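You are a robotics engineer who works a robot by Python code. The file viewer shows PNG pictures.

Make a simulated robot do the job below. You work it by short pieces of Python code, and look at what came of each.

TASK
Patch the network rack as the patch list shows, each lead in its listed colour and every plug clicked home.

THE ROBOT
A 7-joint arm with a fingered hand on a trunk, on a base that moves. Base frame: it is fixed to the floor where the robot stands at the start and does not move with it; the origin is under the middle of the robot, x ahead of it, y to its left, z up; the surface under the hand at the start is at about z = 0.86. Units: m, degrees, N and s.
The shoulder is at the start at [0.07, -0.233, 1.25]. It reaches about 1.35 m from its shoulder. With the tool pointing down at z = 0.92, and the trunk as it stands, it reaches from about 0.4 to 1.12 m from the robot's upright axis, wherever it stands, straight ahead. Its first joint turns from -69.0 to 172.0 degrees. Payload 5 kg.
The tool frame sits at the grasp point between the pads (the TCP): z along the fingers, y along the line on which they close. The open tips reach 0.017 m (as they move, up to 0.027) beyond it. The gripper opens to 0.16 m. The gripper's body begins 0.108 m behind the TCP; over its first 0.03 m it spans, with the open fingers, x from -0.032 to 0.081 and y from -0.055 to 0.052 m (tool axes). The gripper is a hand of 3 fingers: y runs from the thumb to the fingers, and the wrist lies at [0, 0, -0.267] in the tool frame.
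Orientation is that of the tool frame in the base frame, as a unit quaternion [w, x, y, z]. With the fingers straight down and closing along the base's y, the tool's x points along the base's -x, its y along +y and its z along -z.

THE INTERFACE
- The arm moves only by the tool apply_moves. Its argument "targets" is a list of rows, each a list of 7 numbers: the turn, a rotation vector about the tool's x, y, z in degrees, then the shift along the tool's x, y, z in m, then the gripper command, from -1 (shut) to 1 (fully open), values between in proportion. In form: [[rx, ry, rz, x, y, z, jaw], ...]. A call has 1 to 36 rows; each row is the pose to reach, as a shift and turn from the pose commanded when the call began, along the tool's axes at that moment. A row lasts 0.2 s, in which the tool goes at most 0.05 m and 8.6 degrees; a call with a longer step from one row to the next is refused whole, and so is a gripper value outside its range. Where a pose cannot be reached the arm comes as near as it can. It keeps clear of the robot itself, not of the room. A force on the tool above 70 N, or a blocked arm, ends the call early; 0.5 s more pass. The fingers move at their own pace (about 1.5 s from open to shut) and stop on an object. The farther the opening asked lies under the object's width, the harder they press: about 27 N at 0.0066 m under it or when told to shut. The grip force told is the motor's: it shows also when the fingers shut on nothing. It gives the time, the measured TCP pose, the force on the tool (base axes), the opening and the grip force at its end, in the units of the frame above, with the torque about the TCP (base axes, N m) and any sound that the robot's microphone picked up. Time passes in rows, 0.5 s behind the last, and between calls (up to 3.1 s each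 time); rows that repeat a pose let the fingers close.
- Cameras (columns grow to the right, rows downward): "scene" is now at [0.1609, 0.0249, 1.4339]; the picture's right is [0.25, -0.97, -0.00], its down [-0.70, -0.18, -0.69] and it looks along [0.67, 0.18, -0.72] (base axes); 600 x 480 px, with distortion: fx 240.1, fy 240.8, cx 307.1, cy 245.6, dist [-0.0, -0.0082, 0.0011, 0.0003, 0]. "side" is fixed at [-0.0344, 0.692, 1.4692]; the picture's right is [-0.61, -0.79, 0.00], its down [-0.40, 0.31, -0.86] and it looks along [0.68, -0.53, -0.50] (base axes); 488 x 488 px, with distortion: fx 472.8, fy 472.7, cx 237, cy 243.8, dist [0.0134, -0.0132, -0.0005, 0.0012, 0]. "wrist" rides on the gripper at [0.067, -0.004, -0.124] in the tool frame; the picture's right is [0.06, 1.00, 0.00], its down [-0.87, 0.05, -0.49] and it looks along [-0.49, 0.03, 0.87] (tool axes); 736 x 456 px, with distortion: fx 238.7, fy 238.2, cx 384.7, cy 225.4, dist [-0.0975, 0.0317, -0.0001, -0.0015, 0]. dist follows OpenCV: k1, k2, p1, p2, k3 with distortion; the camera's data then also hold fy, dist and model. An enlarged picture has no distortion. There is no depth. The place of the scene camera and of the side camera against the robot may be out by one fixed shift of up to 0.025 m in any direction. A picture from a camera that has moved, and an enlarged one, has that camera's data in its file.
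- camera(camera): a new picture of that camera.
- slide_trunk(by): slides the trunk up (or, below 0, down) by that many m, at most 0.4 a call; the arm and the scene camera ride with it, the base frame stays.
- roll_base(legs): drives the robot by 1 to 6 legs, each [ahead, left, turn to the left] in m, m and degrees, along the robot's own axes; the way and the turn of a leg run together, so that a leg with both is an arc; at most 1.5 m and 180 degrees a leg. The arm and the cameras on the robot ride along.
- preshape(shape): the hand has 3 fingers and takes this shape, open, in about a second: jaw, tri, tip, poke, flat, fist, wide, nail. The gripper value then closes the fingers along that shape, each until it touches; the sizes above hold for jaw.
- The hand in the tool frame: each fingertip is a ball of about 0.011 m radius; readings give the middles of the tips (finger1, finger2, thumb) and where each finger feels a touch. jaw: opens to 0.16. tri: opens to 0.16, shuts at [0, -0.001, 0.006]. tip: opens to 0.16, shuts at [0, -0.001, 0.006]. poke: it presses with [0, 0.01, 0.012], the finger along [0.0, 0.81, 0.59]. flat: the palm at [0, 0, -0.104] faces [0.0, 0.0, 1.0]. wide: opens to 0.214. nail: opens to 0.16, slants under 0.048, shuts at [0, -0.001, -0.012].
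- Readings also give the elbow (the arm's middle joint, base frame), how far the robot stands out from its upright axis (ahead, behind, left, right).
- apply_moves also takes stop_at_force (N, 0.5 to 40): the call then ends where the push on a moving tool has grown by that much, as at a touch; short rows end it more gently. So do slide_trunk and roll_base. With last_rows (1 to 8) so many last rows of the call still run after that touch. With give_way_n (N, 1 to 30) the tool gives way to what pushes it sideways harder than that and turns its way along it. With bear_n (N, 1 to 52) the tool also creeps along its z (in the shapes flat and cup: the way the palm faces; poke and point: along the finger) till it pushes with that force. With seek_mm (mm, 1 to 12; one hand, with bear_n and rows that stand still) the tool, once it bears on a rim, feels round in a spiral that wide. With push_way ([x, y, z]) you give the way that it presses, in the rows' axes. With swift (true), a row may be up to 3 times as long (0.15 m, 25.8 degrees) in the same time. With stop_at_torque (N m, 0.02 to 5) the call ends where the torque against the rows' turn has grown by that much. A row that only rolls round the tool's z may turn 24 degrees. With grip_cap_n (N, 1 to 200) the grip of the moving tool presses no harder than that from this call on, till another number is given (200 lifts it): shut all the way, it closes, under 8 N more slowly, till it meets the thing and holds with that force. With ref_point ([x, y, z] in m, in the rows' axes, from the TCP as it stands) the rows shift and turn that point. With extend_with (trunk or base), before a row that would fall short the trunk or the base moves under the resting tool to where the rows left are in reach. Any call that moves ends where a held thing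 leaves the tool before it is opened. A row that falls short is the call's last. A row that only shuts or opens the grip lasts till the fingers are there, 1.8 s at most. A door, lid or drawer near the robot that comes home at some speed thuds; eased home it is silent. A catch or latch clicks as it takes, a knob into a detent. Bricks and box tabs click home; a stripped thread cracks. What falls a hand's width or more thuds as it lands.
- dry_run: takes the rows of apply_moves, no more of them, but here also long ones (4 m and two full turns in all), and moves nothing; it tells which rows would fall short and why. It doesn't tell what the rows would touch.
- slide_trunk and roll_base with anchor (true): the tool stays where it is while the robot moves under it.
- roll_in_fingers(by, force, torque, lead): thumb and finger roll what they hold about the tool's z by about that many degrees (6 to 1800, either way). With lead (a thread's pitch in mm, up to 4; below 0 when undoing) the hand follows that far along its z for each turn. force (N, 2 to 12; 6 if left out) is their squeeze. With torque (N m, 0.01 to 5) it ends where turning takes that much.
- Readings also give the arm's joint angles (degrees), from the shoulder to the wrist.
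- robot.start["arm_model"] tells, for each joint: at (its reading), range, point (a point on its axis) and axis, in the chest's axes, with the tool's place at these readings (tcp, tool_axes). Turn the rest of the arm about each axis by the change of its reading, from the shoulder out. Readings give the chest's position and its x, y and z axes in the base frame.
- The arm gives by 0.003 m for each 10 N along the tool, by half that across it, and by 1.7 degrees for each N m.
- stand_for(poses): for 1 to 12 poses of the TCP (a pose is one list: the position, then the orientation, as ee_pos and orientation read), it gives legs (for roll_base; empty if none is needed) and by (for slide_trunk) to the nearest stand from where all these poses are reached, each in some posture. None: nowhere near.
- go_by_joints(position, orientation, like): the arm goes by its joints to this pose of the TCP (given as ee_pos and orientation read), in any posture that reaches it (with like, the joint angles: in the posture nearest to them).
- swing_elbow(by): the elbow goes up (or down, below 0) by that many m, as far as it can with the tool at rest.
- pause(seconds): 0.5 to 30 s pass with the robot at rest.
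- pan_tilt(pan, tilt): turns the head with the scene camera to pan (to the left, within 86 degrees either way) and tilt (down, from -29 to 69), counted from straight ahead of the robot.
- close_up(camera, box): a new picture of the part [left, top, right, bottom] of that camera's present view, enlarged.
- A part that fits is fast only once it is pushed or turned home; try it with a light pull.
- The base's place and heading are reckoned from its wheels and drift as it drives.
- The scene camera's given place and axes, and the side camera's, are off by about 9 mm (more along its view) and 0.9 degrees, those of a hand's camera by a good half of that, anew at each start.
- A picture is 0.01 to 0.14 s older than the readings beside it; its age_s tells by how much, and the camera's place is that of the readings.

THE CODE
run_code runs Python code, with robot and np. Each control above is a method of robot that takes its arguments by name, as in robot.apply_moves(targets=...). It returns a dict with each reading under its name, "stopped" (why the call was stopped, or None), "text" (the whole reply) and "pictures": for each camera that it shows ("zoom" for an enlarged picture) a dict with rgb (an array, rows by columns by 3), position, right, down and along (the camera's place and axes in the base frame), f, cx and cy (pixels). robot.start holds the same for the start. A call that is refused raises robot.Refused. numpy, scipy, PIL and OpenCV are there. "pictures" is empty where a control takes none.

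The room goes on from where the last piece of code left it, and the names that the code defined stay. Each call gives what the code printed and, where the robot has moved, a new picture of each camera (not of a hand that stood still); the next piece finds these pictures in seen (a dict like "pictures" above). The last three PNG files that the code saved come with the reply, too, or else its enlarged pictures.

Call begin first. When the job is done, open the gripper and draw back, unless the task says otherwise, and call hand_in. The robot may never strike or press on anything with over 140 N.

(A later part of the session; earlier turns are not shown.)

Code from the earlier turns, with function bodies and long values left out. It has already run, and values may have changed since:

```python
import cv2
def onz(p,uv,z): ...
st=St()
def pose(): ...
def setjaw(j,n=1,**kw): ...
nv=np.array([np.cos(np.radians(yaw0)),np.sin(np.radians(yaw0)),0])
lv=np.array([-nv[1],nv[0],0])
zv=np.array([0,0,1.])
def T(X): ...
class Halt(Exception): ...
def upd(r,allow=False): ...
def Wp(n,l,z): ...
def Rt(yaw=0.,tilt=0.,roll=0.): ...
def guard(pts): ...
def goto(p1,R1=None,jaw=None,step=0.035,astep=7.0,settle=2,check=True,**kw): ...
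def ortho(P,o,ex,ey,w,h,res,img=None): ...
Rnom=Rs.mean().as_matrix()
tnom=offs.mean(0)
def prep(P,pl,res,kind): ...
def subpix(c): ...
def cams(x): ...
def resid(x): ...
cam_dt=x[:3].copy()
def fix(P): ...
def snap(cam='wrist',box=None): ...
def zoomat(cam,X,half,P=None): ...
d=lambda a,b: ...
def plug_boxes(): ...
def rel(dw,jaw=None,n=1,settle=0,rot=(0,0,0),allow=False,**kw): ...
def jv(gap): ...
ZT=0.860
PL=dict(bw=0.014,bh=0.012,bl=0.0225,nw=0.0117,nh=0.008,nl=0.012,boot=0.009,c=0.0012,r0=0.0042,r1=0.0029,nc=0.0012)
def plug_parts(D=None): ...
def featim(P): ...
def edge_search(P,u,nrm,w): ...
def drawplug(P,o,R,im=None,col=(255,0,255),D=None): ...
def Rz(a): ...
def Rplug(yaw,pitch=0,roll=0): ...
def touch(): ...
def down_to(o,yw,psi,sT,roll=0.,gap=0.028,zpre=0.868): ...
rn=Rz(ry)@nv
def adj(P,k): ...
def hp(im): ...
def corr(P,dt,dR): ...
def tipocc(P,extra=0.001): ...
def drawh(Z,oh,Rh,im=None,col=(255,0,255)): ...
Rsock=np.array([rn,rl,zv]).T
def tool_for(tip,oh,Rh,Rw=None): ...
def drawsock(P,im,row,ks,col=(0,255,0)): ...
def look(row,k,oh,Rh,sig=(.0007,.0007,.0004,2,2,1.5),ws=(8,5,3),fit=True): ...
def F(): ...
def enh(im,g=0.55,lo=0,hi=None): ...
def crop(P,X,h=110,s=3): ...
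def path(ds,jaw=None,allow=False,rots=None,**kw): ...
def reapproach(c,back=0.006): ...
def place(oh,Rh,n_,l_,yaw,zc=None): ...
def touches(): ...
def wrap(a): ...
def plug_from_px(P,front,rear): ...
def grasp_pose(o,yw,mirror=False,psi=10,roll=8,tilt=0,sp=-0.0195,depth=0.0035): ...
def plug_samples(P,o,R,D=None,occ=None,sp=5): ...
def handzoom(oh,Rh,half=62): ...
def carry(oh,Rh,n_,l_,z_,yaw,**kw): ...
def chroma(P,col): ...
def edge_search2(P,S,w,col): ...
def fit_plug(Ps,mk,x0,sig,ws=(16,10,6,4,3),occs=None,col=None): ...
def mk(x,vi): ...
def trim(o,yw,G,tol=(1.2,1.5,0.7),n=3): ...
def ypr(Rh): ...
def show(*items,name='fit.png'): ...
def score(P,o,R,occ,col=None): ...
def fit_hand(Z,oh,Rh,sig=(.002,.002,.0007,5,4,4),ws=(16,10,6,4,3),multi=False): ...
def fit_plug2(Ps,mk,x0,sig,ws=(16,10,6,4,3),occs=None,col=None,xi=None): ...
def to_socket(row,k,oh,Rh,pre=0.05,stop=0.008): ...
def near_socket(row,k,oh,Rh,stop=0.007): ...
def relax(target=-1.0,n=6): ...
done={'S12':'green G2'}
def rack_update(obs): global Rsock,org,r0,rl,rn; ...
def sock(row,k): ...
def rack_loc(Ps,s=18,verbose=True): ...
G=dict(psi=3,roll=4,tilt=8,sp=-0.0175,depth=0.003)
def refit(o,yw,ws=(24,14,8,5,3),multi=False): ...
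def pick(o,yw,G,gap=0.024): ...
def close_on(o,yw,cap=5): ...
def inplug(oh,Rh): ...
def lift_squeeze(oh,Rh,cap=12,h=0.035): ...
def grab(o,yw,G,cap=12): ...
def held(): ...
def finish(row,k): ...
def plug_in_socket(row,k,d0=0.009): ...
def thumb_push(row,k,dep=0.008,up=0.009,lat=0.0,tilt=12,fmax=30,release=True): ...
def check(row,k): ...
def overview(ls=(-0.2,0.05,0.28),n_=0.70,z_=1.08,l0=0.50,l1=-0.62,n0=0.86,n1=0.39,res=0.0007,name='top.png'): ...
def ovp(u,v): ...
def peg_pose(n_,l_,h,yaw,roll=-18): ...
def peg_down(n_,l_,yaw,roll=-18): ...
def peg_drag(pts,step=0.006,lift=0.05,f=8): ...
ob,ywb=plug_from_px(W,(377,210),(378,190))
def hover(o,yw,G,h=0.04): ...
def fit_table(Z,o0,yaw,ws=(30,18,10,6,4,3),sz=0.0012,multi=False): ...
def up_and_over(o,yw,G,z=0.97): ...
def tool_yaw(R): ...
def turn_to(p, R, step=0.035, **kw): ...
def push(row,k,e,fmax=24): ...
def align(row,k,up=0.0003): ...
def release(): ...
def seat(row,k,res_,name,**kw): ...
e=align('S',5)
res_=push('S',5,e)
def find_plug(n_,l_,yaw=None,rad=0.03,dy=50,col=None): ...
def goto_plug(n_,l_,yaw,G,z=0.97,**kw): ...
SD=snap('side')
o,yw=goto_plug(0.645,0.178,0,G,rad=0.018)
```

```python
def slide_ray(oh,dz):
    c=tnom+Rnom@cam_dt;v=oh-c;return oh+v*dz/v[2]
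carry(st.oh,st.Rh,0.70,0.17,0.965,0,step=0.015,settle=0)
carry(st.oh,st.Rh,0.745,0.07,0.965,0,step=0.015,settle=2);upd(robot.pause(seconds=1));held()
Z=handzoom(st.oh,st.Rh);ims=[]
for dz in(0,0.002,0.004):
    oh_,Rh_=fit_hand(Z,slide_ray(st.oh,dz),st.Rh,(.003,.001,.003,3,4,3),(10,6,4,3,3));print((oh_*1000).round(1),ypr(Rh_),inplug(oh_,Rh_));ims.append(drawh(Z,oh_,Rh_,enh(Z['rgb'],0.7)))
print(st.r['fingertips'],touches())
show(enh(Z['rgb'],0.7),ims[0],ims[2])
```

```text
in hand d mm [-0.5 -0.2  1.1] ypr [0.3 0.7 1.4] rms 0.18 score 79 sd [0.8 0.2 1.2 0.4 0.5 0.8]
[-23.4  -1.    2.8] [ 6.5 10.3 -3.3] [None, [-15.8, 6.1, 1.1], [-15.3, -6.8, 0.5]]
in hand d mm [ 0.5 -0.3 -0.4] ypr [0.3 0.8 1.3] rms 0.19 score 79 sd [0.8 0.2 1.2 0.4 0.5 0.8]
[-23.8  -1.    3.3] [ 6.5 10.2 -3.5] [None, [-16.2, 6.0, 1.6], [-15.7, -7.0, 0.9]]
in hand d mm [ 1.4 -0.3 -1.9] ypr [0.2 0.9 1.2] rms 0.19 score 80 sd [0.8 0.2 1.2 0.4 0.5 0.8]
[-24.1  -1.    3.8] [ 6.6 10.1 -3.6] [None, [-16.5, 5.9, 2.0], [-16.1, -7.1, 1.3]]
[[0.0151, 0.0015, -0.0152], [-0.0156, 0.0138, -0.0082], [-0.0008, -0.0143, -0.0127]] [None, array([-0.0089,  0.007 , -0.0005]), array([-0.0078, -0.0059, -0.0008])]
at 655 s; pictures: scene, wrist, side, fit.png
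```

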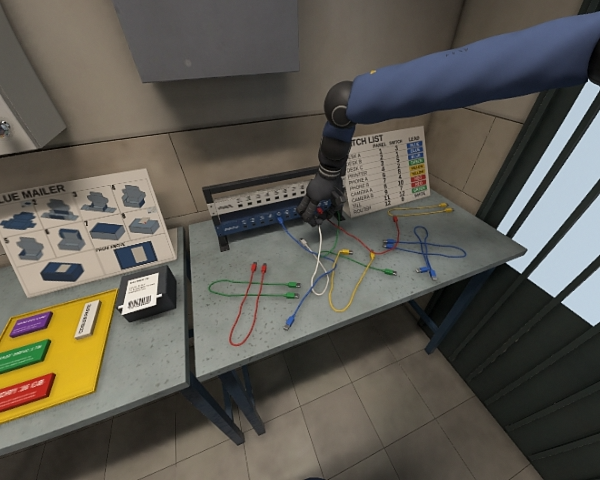

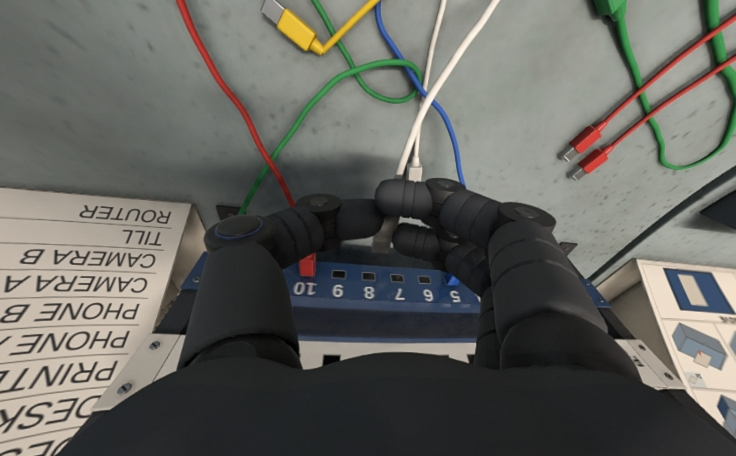

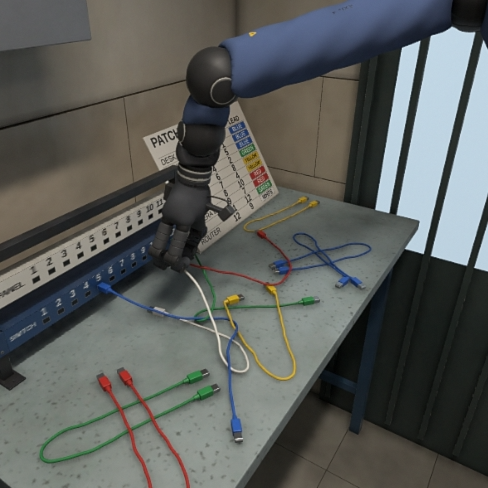

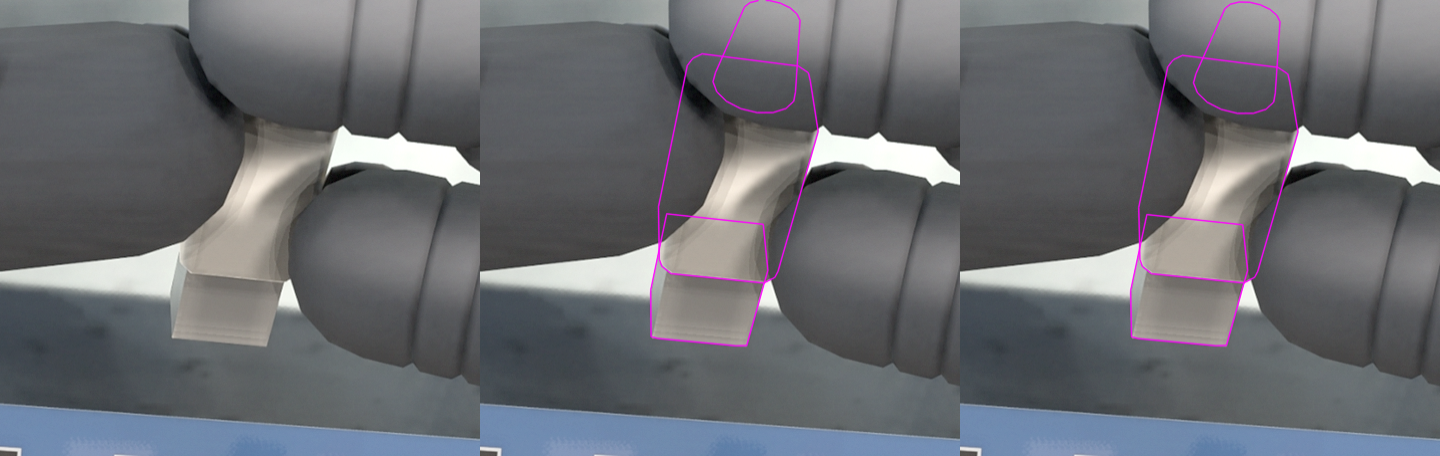

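```python
st.oh,st.Rh=slide_ray(oh_,0.0004),Rh_
e=align('S',9);res_=push('S',9,e);print(touches());seat('S',9,res_,'white')
```

```text
in hand d mm [0. 0. 0.] ypr [-0.1 -0.  -0. ] rms 0.22 score 2 sd [0.9 0.4 0.4 3.  4.  1.5]
oh [-24.3  -1.    4.2] psi,tilt,roll [ 6.7 10.1 -3.6] 15.0 [None, [-15.0, -8.1, 11.4], [-18.5, -8.5, 2.3]]
rack n=3 dt [-0.8  0.2  0.6] rms 0.03 | in hand d mm [ 0.  -0.2  0. ] ypr [-0.2 -0.   0. ] rms 0.28 score 4 sd [0.4 0.2 0.2 1.  1.  0.5]
tip-socket (in,left,up) mm [-8.47  1.24  0.12] ypr [ 0.3 -0.   0. ]
rack n=2 dt [-0.8  0.6  0.4] rms 0.05 | tip-socket (in,left,up) mm [-3.84  0.27 -0.22] ypr [ 0.4  0.1 -0. ]
rack n=2 dt [-0.8  1.   0.8] rms 0.07 | tip-socket (in,left,up) mm [-1.96 -0.66 -0.42] ypr [ 0.4 -0.1  0.1]
rack n=2 dt [-0.9  1.   0. ] rms 0.04 | tip-socket (in,left,up) mm [-1.04  0.12  0.37] ypr [ 0.3  0.  -0. ]
-0.4:[-0.2, 0.2, -0.0] 1.3:[-0.2, -0.1, -0.1] 1.7:[-0.3, 0.1, -0.3] 3.4:[-3.1, 2.1, 0.6] 4.5:[-6.6, 3.3, 0.1]
[None, array([-0.0108, -0.0061, -0.0099]), array([-0.0061, -0.0076, -0.0014])]
JAM
at 672 s; pictures: scene, wrist, side, fit.png
```

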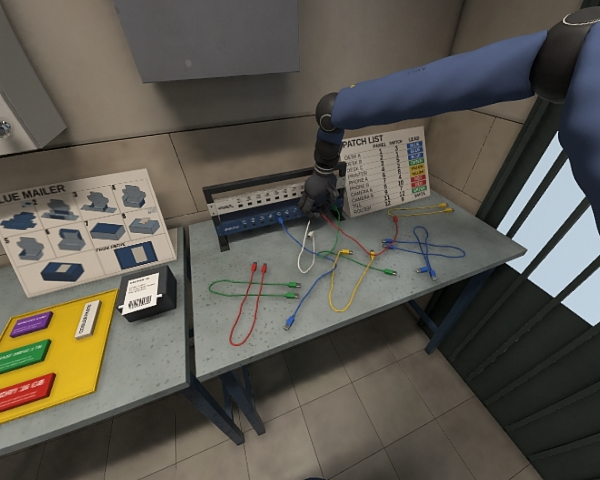

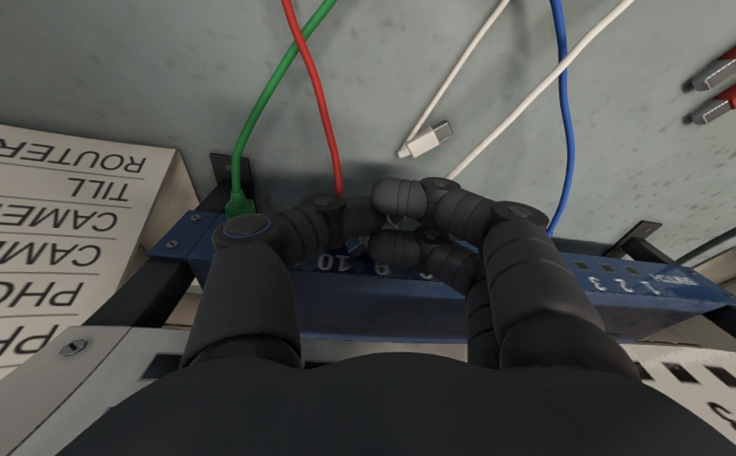

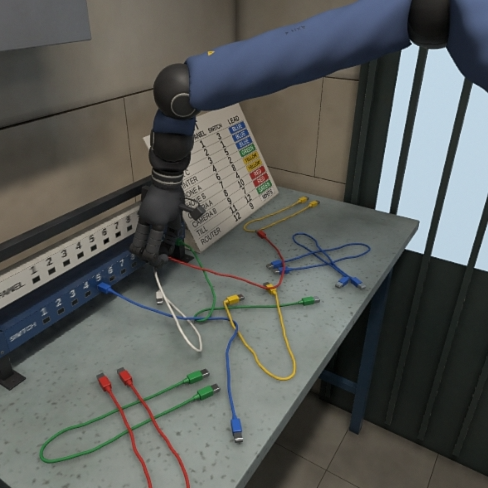

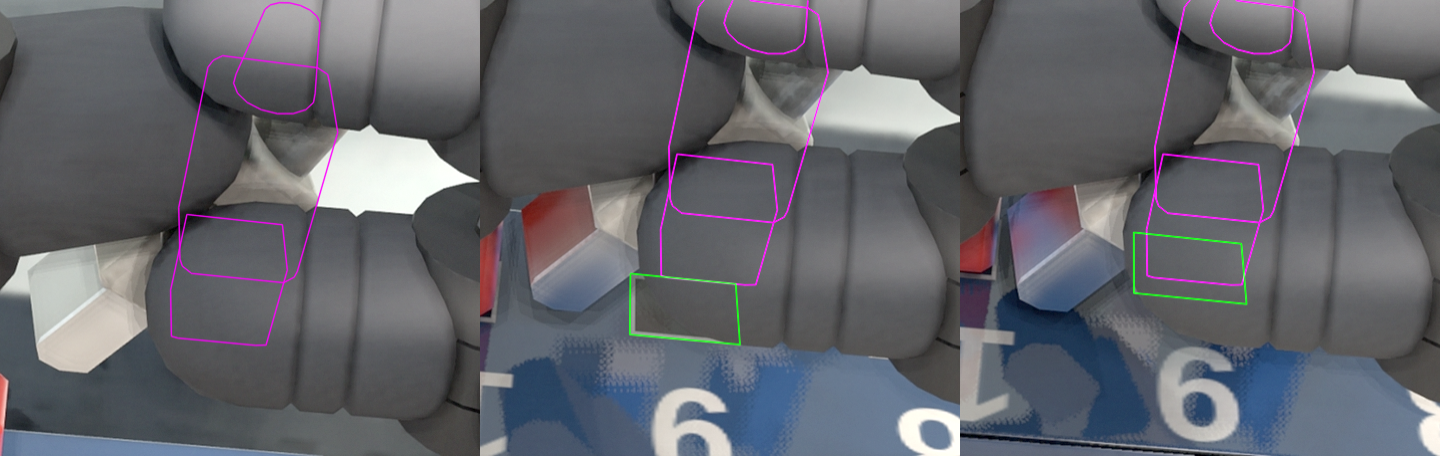

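```python
rel(Rsock@[-0.012,0,0.002],n=4);rel(Rsock@[-0.05,0,0.035],n=4,settle=1);print(touches())
goto(Wp(0.74,0.14,0.96),Rt(10,5),step=0.015,settle=0)
goto(Wp(0.73,0.235,0.93),Rt(35,0),step=0.015,settle=0)
goto(Wp(0.73,0.235,0.885),Rt(35,0),step=0.012,settle=2,stop_at_force=2);print(touches())
rel([0,0,-0.02],n=16,stop_at_force=1.5);print(T(st.r['ee_pos']),touches())
Za=zoomat('wrist',pose()[0],70)
setjaw(jv(0.03),n=2);upd(robot.pause(seconds=1));rel([0,0,0.07],n=6,settle=1)
overview(ls=(0.25,0.03),n_=0.64,l0=0.48,l1=-0.25,res=0.0005)
```

```text
[None, array([-0.0113, -0.0061, -0.0094]), array([-0.0061, -0.0072, -0.0021])]
[None, array([-0.011 , -0.0065, -0.0103]), array([-0.0063, -0.0071, -0.0026])]
STOPPED: stopped in row 16: the force on the tool changed by as much as was asked; the commanded pose now lies on the row's line, as far along as the tool got
[0.7297 0.2363 0.8673] [None, array([-0.01  , -0.0055, -0.0093]), array([-0.0055, -0.0082, -0.0025])]
at 696 s; pictures: scene, wrist, side, top.png
```

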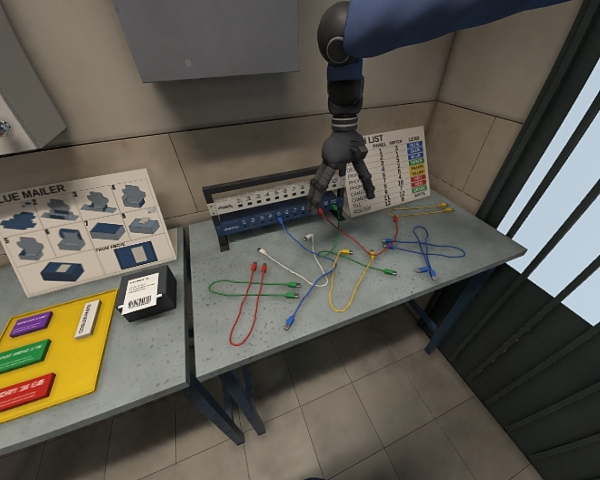

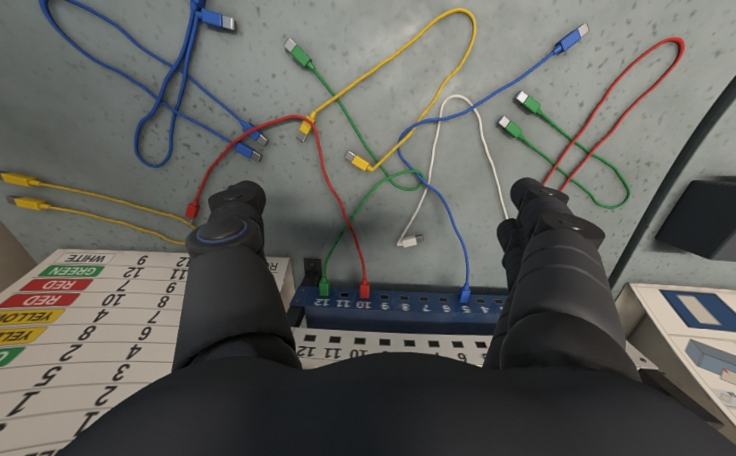

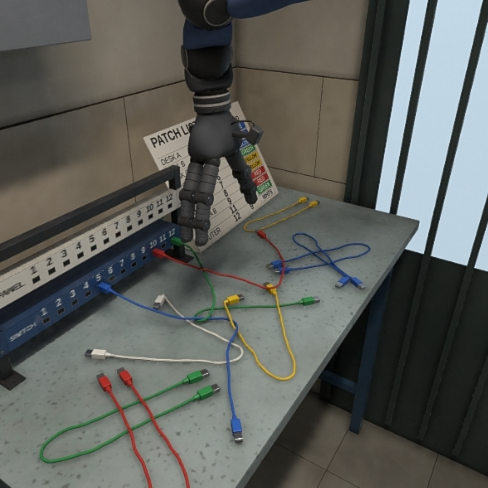

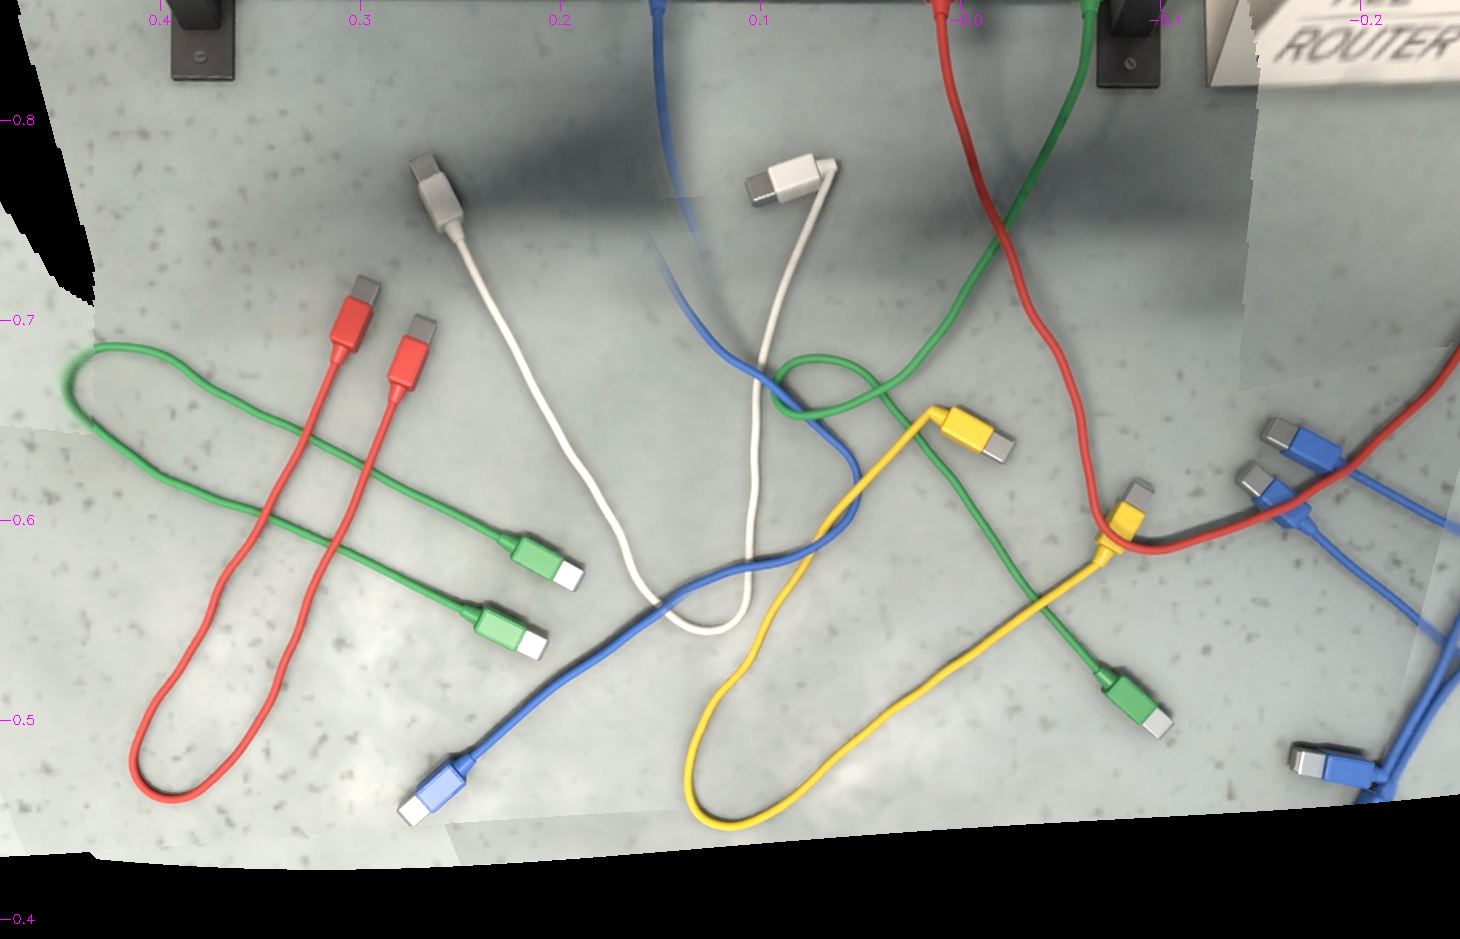

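```python
upd(robot.preshape(shape='jaw'));st.jaw=1;setjaw(1,grip_cap_n=30)
def peg_pose(n_,l_,h,yaw,roll=-18):
    R=Rt(yaw,st.pegtilt,roll);tb=np.array([0,-0.0923,0.0058]);return Wp(n_,l_,ZT+0.0115+h)-R@tb,R
st.pegtilt=18
p,R=peg_pose(0.775,0.072,0.10,0);goto(p,R,settle=0)
peg_down(0.797,0.072,0)
peg_drag([(0.77,0.068),(0.745,0.062)])
goto(Wp(0.72,0.13,0.98),Rt(10,5,0),jaw=1,settle=3)
z=zoomat('wrist',Wp(0.76,0.26,0.866),62)
```

```text
STOPPED: stopped in row 8: the force on the tool changed by as much as was asked; the commanded pose now lies on the row's line, as far along as the tool got
peg at [0.7981 0.0695 0.8739] [None, None, array([ 0.0066, -0.1035,  0.013 ])] [0.7959 0.0617 0.8604]
drag end [0.4 0.4 0.4] [None, None, None]
at 712 s; pictures: scene, wrist, side, 943_zoom.png
```

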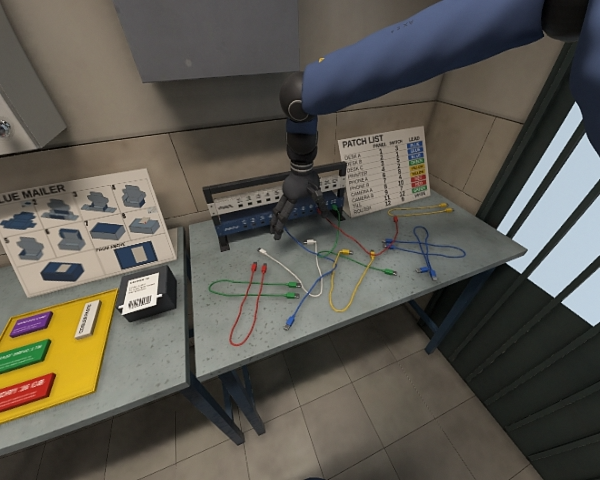

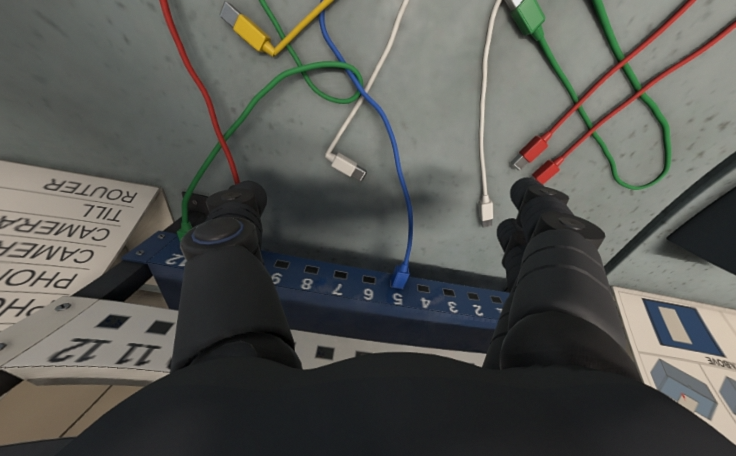

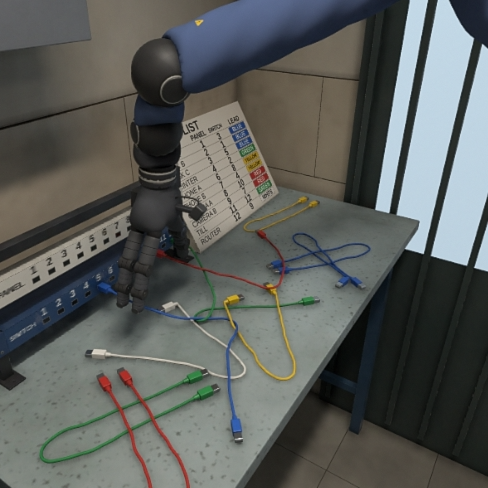

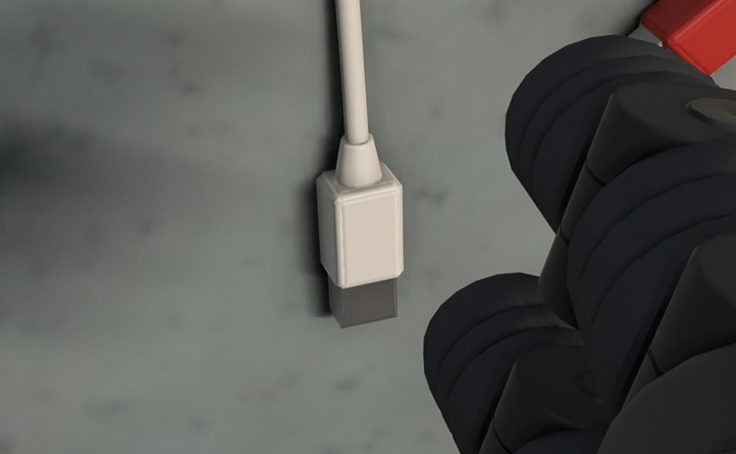

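```python
G=dict(psi=3,roll=4,tilt=8,sp=-0.018,depth=0.0036)
_ft=fit_table
def fit_table(Z,o0,yaw,ws=(30,18,10,6,4,3),sz=0.0012,multi=False):
    o,yw=_ft(Z,o0,yaw,ws,sz,multi)
    if st.col=='white':
        v=o-0.006*Rplug(yw)[:,0]-Z['position'];o=o+v*(ZT+PL['bh']/2-o[2])/v[2]
    return o,yw
_fh=fit_hand
def fit_hand(Z,oh,Rh,*a,**k):
    o2,R2=_fh(Z,oh,Rh,*a,**k);st.sc=score(Z,Z['tp']+Z['tR']@o2,Z['tR']@R2,tipocc(Z,0.0003))
    if st.sc<35:
        show(drawh(Z,o2,R2,enh(Z['rgb'],0.7)));raise Halt('poor in-hand fit %.0f'%st.sc)
    return o2,R2
def grab(o,yw,G,cap=8):
    o,yw,Z=pick(o,yw,G);im0=drawplug(Z,o,Rplug(yw),enh(Z['rgb'],0.7));show(im0)
    st.oh,st.Rh,Zc=close_on(o,yw);im1=drawh(Zc,st.oh,st.Rh,enh(Zc['rgb'],0.7));show(im0,im1)
    t=touches()
    if t[2] is None or t[2][2]>-0.0042: print('NOTE shallow pinch')
    st.oh,st.Rh,Z2=lift_squeeze(st.oh,st.Rh,cap)
    show(im0,im1,drawh(Z2,st.oh,st.Rh,enh(Z2['rgb'],0.7)))
W=snap();o,yw=plug_from_px(W,(354,171),(335,161));print(T(o),yw)
goto(Wp(0.69,0.13,1.0),Rt(10,0),settle=0);upd(robot.preshape(shape='nail'));st.jaw=1;setjaw(jv(0.04),grip_cap_n=5)
c=T(o-0.012*Rplug(yw)[:,0]);o,yw=goto_plug(c[0],c[1],yw,G,rad=0.012);grab(o,yw,G)
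```

```text
[0.7459 0.1011 0.866 ] 72.8981311153468
found [0.7443 0.1008 0.866 ] 70.8981311153468 0.37
plug [0.7445 0.1007 0.867 ] yaw 70.6 rms 0.55 sc 155 dz 3.3 | plug [0.7433 0.0982 0.8665] yaw 70.5 rms 0.61 sc 168 dz 1.3 | rot [0.  0.1 0.1]
plug [0.7427 0.0996 0.867 ] yaw 70.6 rms 0.52 sc 168 dz 2.8 |   grasp err (fwd,left,up) mm [-1.4 -1.1  0.9] [None, None, None]
plug [0.7441 0.099  0.867 ] yaw 70.5 rms 0.47 sc 169 dz 2.6 |   grasp err (fwd,left,up) mm [ 0.6 -0.9  0. ] [None, None, None]
grip 5.0 [[0.0151, 0.0093, -0.0132], [-0.0154, 0.0131, -0.0102], [0.0004, -0.0164, -0.0128]] [None, array([-0.009 ,  0.0061, -0.002 ]), array([-0.0061, -0.0076, -0.003 ])]
in hand d mm [ 0.   0.2 -1.2] ypr [-8.  -2.1 -0.8] rms 0.68 score 101 sd [0.2 0.1 0.4 0.2 0.3 0.6]
NOTE shallow pinch
grip 8.1 [[0.0144, 0.006, -0.014], [-0.0154, 0.0131, -0.0102], [0.0004, -0.0164, -0.0128]] [None, array([-0.0091,  0.0067, -0.0007]), array([-0.0055, -0.0081, -0.0023])]
in hand d mm [-0.1  0.1  0.4] ypr [0.4 0.2 2.5] rms 0.41 score 85 sd [0.5 0.2 0.8 0.3 0.4 0.7]
oh [-24.2  -2.7   2.8] psi,tilt,roll [10.8  9.4  6.2] contacts on plug [None, [-16.8, 6.6, -0.1], [-18.1, -8.4, 2.5]]
at 738 s; pictures: scene, wrist, side, fit.png
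```

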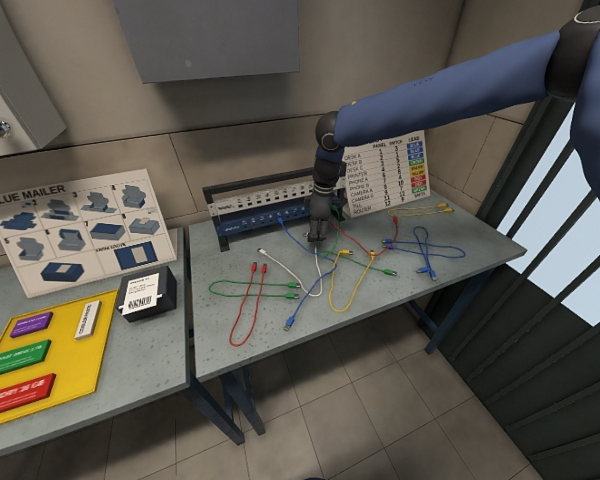

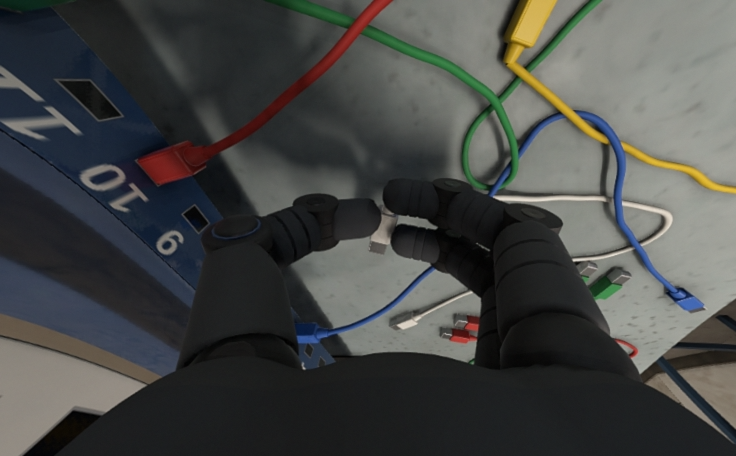

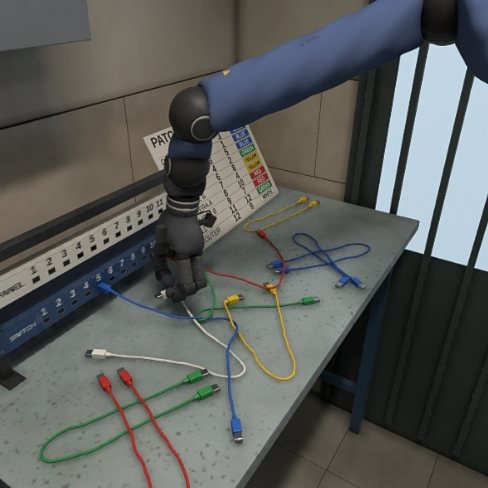

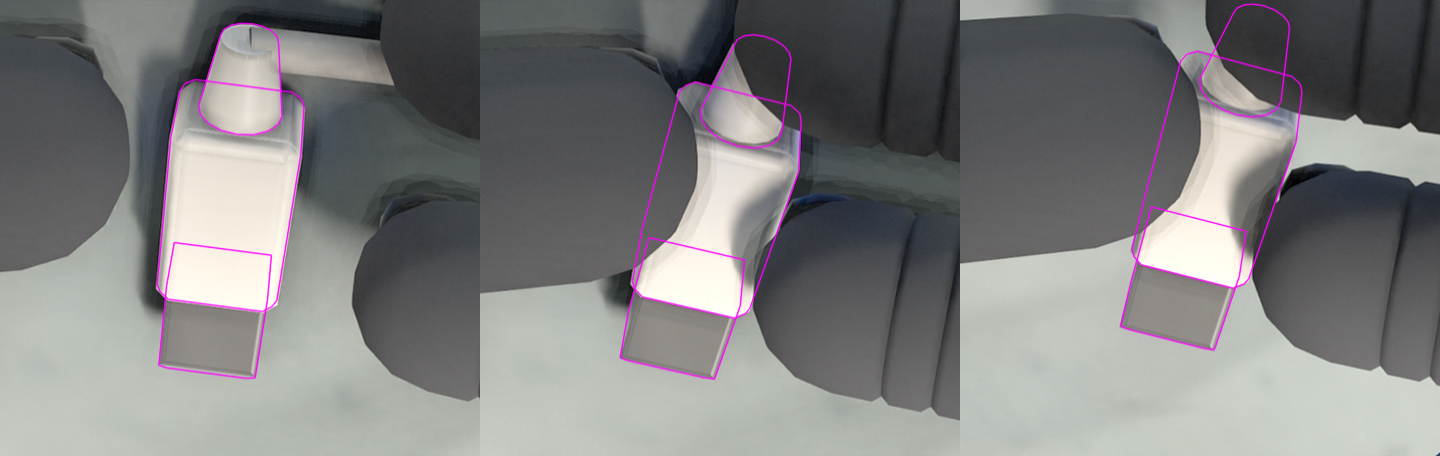

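```python
st.oh=slide_ray(st.oh,0.0008)
carry(st.oh,st.Rh,0.755,0.065,0.94,25,step=0.012,settle=0)
e=align('S',9);res_=push('S',9,e);print(touches());seat('S',9,res_,'white')
```

```text
in hand d mm [ 0.2  0.1 -0.2] ypr [-0.3  2.2  0.2] rms 0.32 score 82 sd [0.2 0.1 0.4 0.3 0.3 0.7]
oh [-24.7  -2.7   2.7] psi,tilt,roll [11.   7.2  6. ] 7.9 [None, [-17.0, 6.3, 0.8], [-17.2, -7.9, 2.7]]
rack n=6 dt [-1.3  0.9  0.4] rms 0.06 | in hand d mm [ 0.1  0.  -0. ] ypr [-0.1  0.3  0. ] rms 0.45 score 94 sd [0.2 0.1 0.2 0.2 0.3 0.4]
tip-socket (in,left,up) mm [-7.53 -0.04  0.61] ypr [-0.4  0.5  0.2]
rack n=5 dt [-1.8 -0.1 -0.1] rms 0.03 | tip-socket (in,left,up) mm [-3.95  0.24  0.86] ypr [-0.5  0.4  0.1]
rack n=5 dt [-0.4  1.  -0. ] rms 0.04 | tip-socket (in,left,up) mm [-2.44  0.02 -0.51] ypr [-0.4  0.5  0.2]
rack n=4 dt [-1.2  0.6 -0.8] rms 0.02 | tip-socket (in,left,up) mm [-1.54  0.07  0.78] ypr [-0.5  0.4  0.1]
  >> heard: snap
0.0:[0.1, 0.0, -0.3] 0.8:[0.1, 0.3, 0.0] 3.2:[-0.6, 0.0, -0.4] 3.1:[-2.8, 0.5, -0.4] 5.9:[-2.9, -0.2, -0.1] 5.2:[-4.6, -1.6, 0.5] 5.3:[-6.3, -2.4, 1.1] 8.6:[-5.4, -0.4, 1.0] 8.9:[-3.3, -0.6, 1.1] 9.0:[-7.6, 0.5, 3.1] 9.2:[-8.8, -0.2, 2.5] 12.7:[-9.0, -0.3, 1.6] 13.0:[-9.3, -1.0, 1.8] 15.4:[-11.2, -1.0, 1.8] 16.0:[-11.5, -1.8, 2.2]
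snapped True dmax 15.8 [None, [-16.0, 7.0, -0.1], [-19.9, -7.2, 2.9]] 24.9
[None, array([-0.0103,  0.007 ,  0.    ]), array([-0.0042, -0.0065, -0.0024])]
force [-0.7 -1.7  1.4]
rack n=8 dt [-1.3  0.5 -0.5] rms 0.07 | depth 12.1 [0.2072 0.1312] [-2.1 -0.7 -0.7] rms 0.55
OK {'S12': 'green G2', 'S10': 'red R2', 'S5': 'blue B1', 'S9': 'white'}
at 775 s; pictures: scene, wrist, side, fit.png
```

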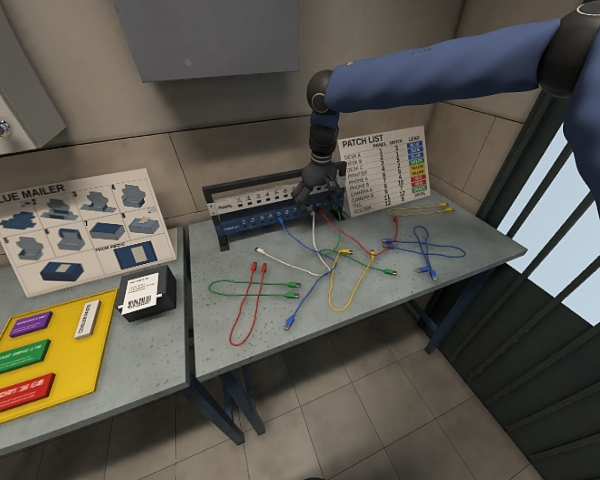

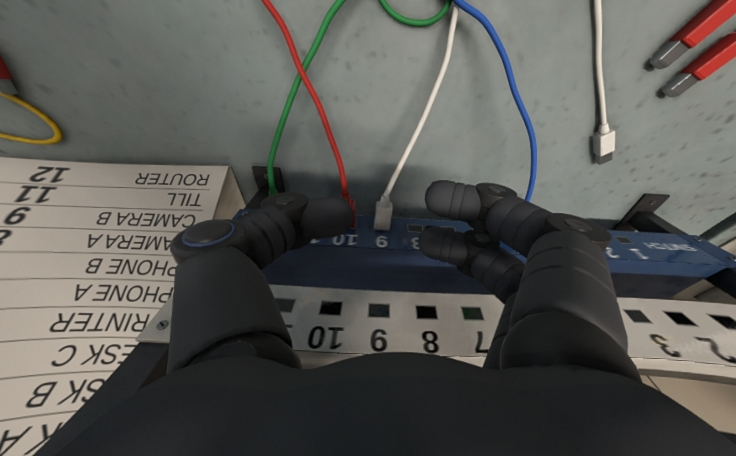

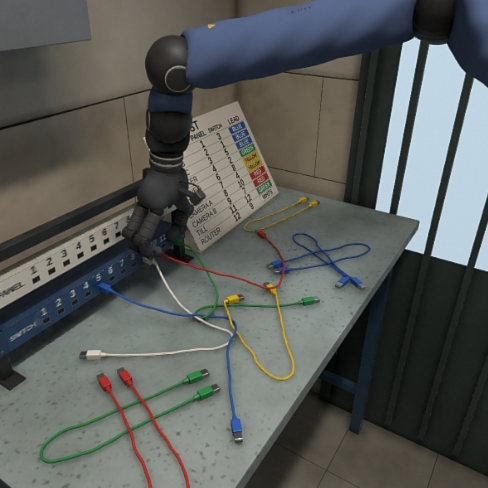

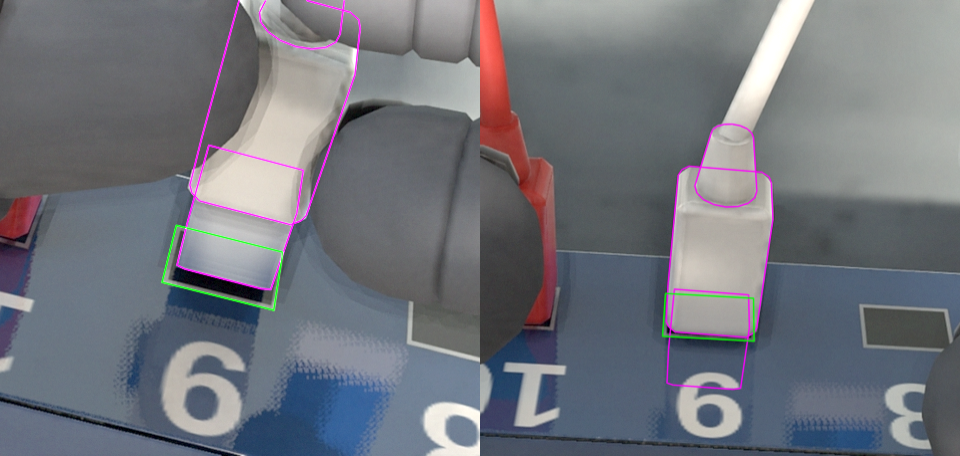

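```python
goto(Wp(0.70,0.0,1.02),Rt(0,5),settle=0);goto(Wp(0.70,-0.2,1.0),Rt(0,5),settle=0)
upd(robot.preshape(shape='jaw'));st.jaw=1;setjaw(1,grip_cap_n=30)
st.pegtilt=6
peg_down(0.778,-0.318,0)
peg_drag([(0.785,-0.25),(0.785,-0.17)])
goto(Wp(0.72,-0.25,0.99),Rt(-40,0,0),settle=0);goto(Wp(0.72,-0.34,0.98),Rt(-85,0,0),jaw=jv(0.06),settle=3);print(T(st.r['elbow']),st.r['joint angles'])
```

```text
STOPPED: stopped in row 11: the force on the tool changed by as much as was asked; the commanded pose now lies on the row's line, as far along as the tool got
peg at [ 0.7778 -0.3167  0.8729] [None, None, array([ 0.0064, -0.1041,  0.0144])] [ 0.773  -0.3255  0.8593]
STOPPED: stopped in row 19: the force on the tool changed by as much as was asked; the commanded pose now lies on the row's line, as far along as the tool got
drag end [-1.5 -4.3 -0.8] [None, None, None]
[ 0.2885 -0.2842  1.4004] [112.9, 42.5, -125.0, 66.9, -78.8, 22.1, 92.5]
at 799 s; pictures: scene, wrist, side
```

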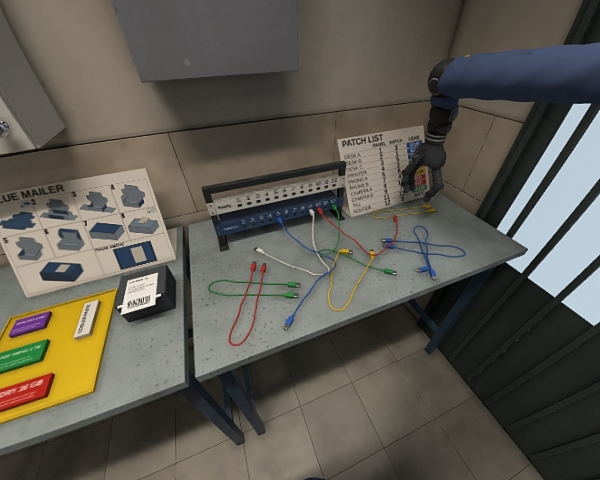

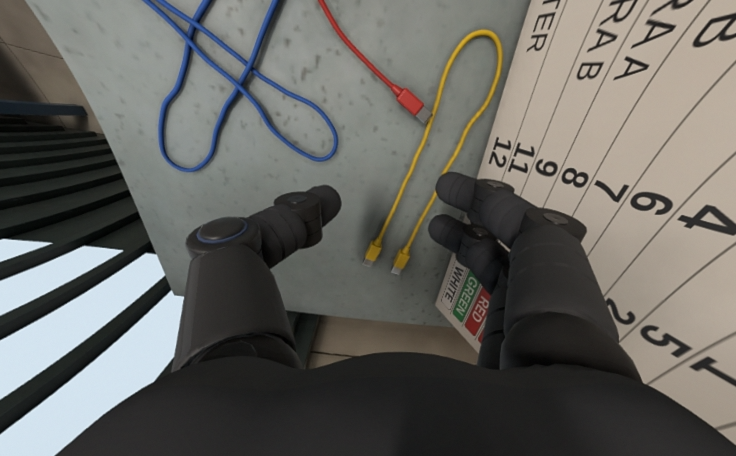

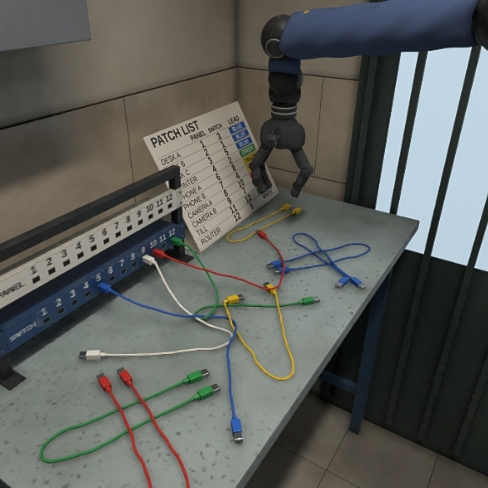

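```python
W=snap();o,yw=plug_from_px(W,(399,266),(406,250));print(T(o),yw,'sign base',T(onz(W,(470,215),ZT)),T(onz(W,(436,300),ZT)))
st.col='yellow'
goto(Wp(0.69,-0.36,1.0),Rt(-90,0,0),settle=0);upd(robot.preshape(shape='nail'));st.jaw=1;setjaw(jv(0.03),grip_cap_n=5)
o,yw=hover(o,yw,G);print(T(st.r['elbow']),st.r['joint angles'])
grab(o,yw,G)
```

```text
[ 0.7601 -0.472   0.866 ] -98.5824300323098 sign base [ 0.8335 -0.3913  0.86  ] [ 0.8304 -0.5406  0.86  ]
plug [ 0.7589 -0.4752  0.866 ] yaw -102.4 rms 0.72 sc 156 dz -0.0 | [ 0.4049 -0.2     1.3157] [101.0, 28.7, -135.1, 34.2, -78.3, 29.4, 87.0]
plug [ 0.7605 -0.474   0.8663] yaw -102.0 rms 0.77 sc 175 dz 0.7 | rot [-0.4 -0.4  0.1]
STOPPED: stopped in row 7: the force on the tool changed by as much as was asked; the commanded pose now lies on the row's line, as far along as the tool got
plug [ 0.7587 -0.4747  0.8661] yaw -101.9 rms 0.69 sc 199 dz 0.2 |   grasp err (fwd,left,up) mm [-1.1  0.4  2.6] [None, None, None]
plug [ 0.7587 -0.4753  0.8665] yaw -102.0 rms 0.67 sc 207 dz 1.3 |   grasp err (fwd,left,up) mm [-0.9 -0.2  1.5] [None, None, None]
STOPPED: stopped in row 2: the force on the tool changed by as much as was asked; the commanded pose now lies on the row's line, as far along as the tool got
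plug [ 0.7586 -0.4752  0.8665] yaw -102.0 rms 0.67 sc 205 dz 1.3 |   grasp err (fwd,left,up) mm [-1.1  0.3  1.5] [None, None, None]
grip 4.9 [[0.0155, 0.009, -0.0118], [-0.0153, 0.0146, -0.0111], [-0.0002, -0.015, -0.013]] [None, array([-0.009 ,  0.0063, -0.0025]), array([-0.0033, -0.007 , -0.0041])]
in hand d mm [-0.4  1.7 -0.2] ypr [-2.1 -1.6 -0.9] rms 0.55 score 113 sd [0.2 0.  0.4 0.1 0.3 0.5]
NOTE shallow pinch
grip 7.8 [[0.0143, 0.0071, -0.0135], [-0.0155, 0.0149, -0.0101], [0.0, -0.0143, -0.0127]] [None, array([-0.0094,  0.0079, -0.0012]), array([-0.0074, -0.0052, -0.0021])]
in hand d mm [ 0.4  1.3 -0.6] ypr [-2.5 -2.  -6.7] rms 0.57 score 73 sd [0.4 0.1 0.6 0.2 0.5 0.8]
oh [-24.8  -0.6   3.7] psi,tilt,roll [ 5.9 12.7 -3.5] contacts on plug [None, [-16.9, 6.5, 1.9], [-17.6, -6.8, 1.6]]
at 826 s; pictures: scene, wrist, side, fit.png
```

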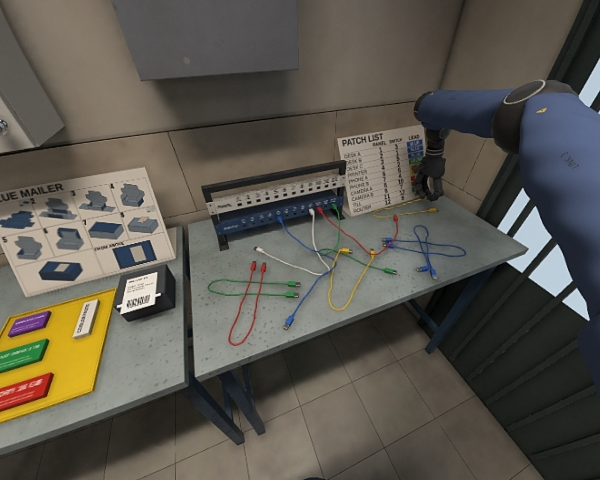

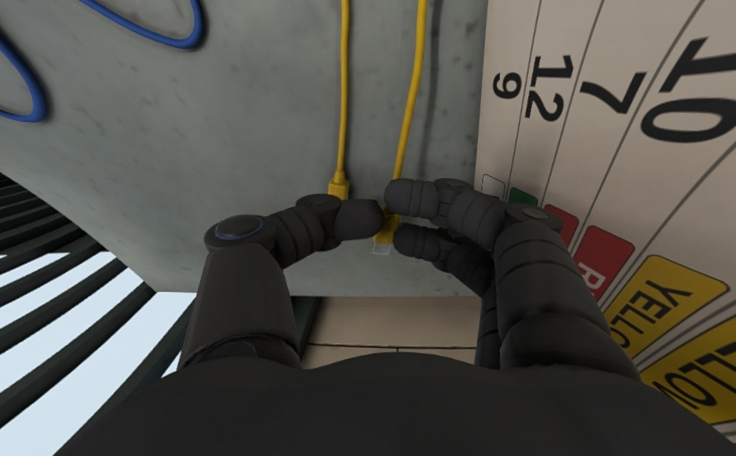

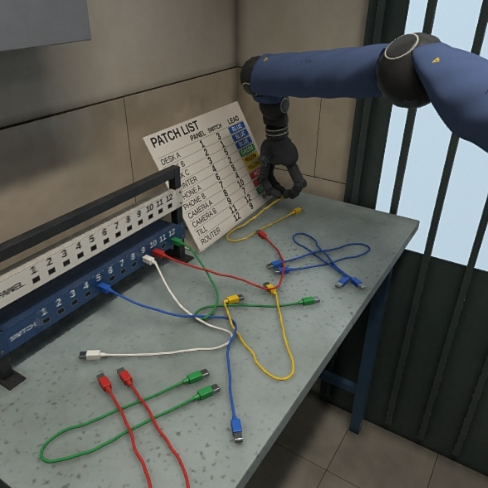

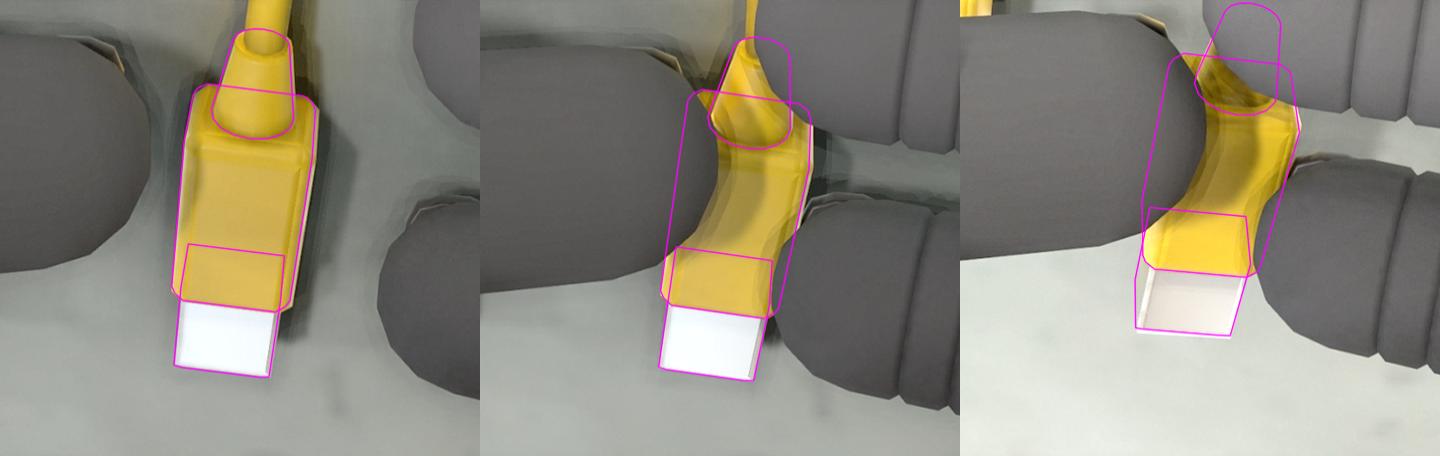

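```python
def recheck():
    upd(robot.pause(seconds=0.6));held();Z=handzoom(st.oh,st.Rh)
    st.oh,st.Rh=fit_hand(Z,st.oh,st.Rh,(.001,.001,.0004,3,4,3),(12,8,5,3,3),multi=True);print('oh',(st.oh*1000).round(1),'psi,tilt,roll',ypr(st.Rh),st.r['gripper_force'],inplug(st.oh,st.Rh))
    im=drawh(Z,st.oh,st.Rh,enh(Z['rgb'],0.7));show(im);return im
carry(st.oh,st.Rh,0.735,-0.40,0.93,-70,step=0.015,settle=0)
carry(st.oh,st.Rh,0.72,-0.28,0.93,-20,step=0.015,settle=0)
carry(st.oh,st.Rh,0.72,-0.15,0.93,15,step=0.015,settle=2)
recheck()
```

```text
in hand d mm [ 0.  -0.3  0.2] ypr [-0.1  1.3 -0.5] rms 0.41 score 100 sd [0.2 0.1 0.3 0.2 0.3 0.6]
oh [-24.9  -0.9   3.6] psi,tilt,roll [ 5.9 11.4 -4.1] 8.1 [None, [-16.7, 7.2, 1.2], [-17.2, -7.5, 0.0]]
at 834 s; pictures: scene, wrist, side, fit.png
```

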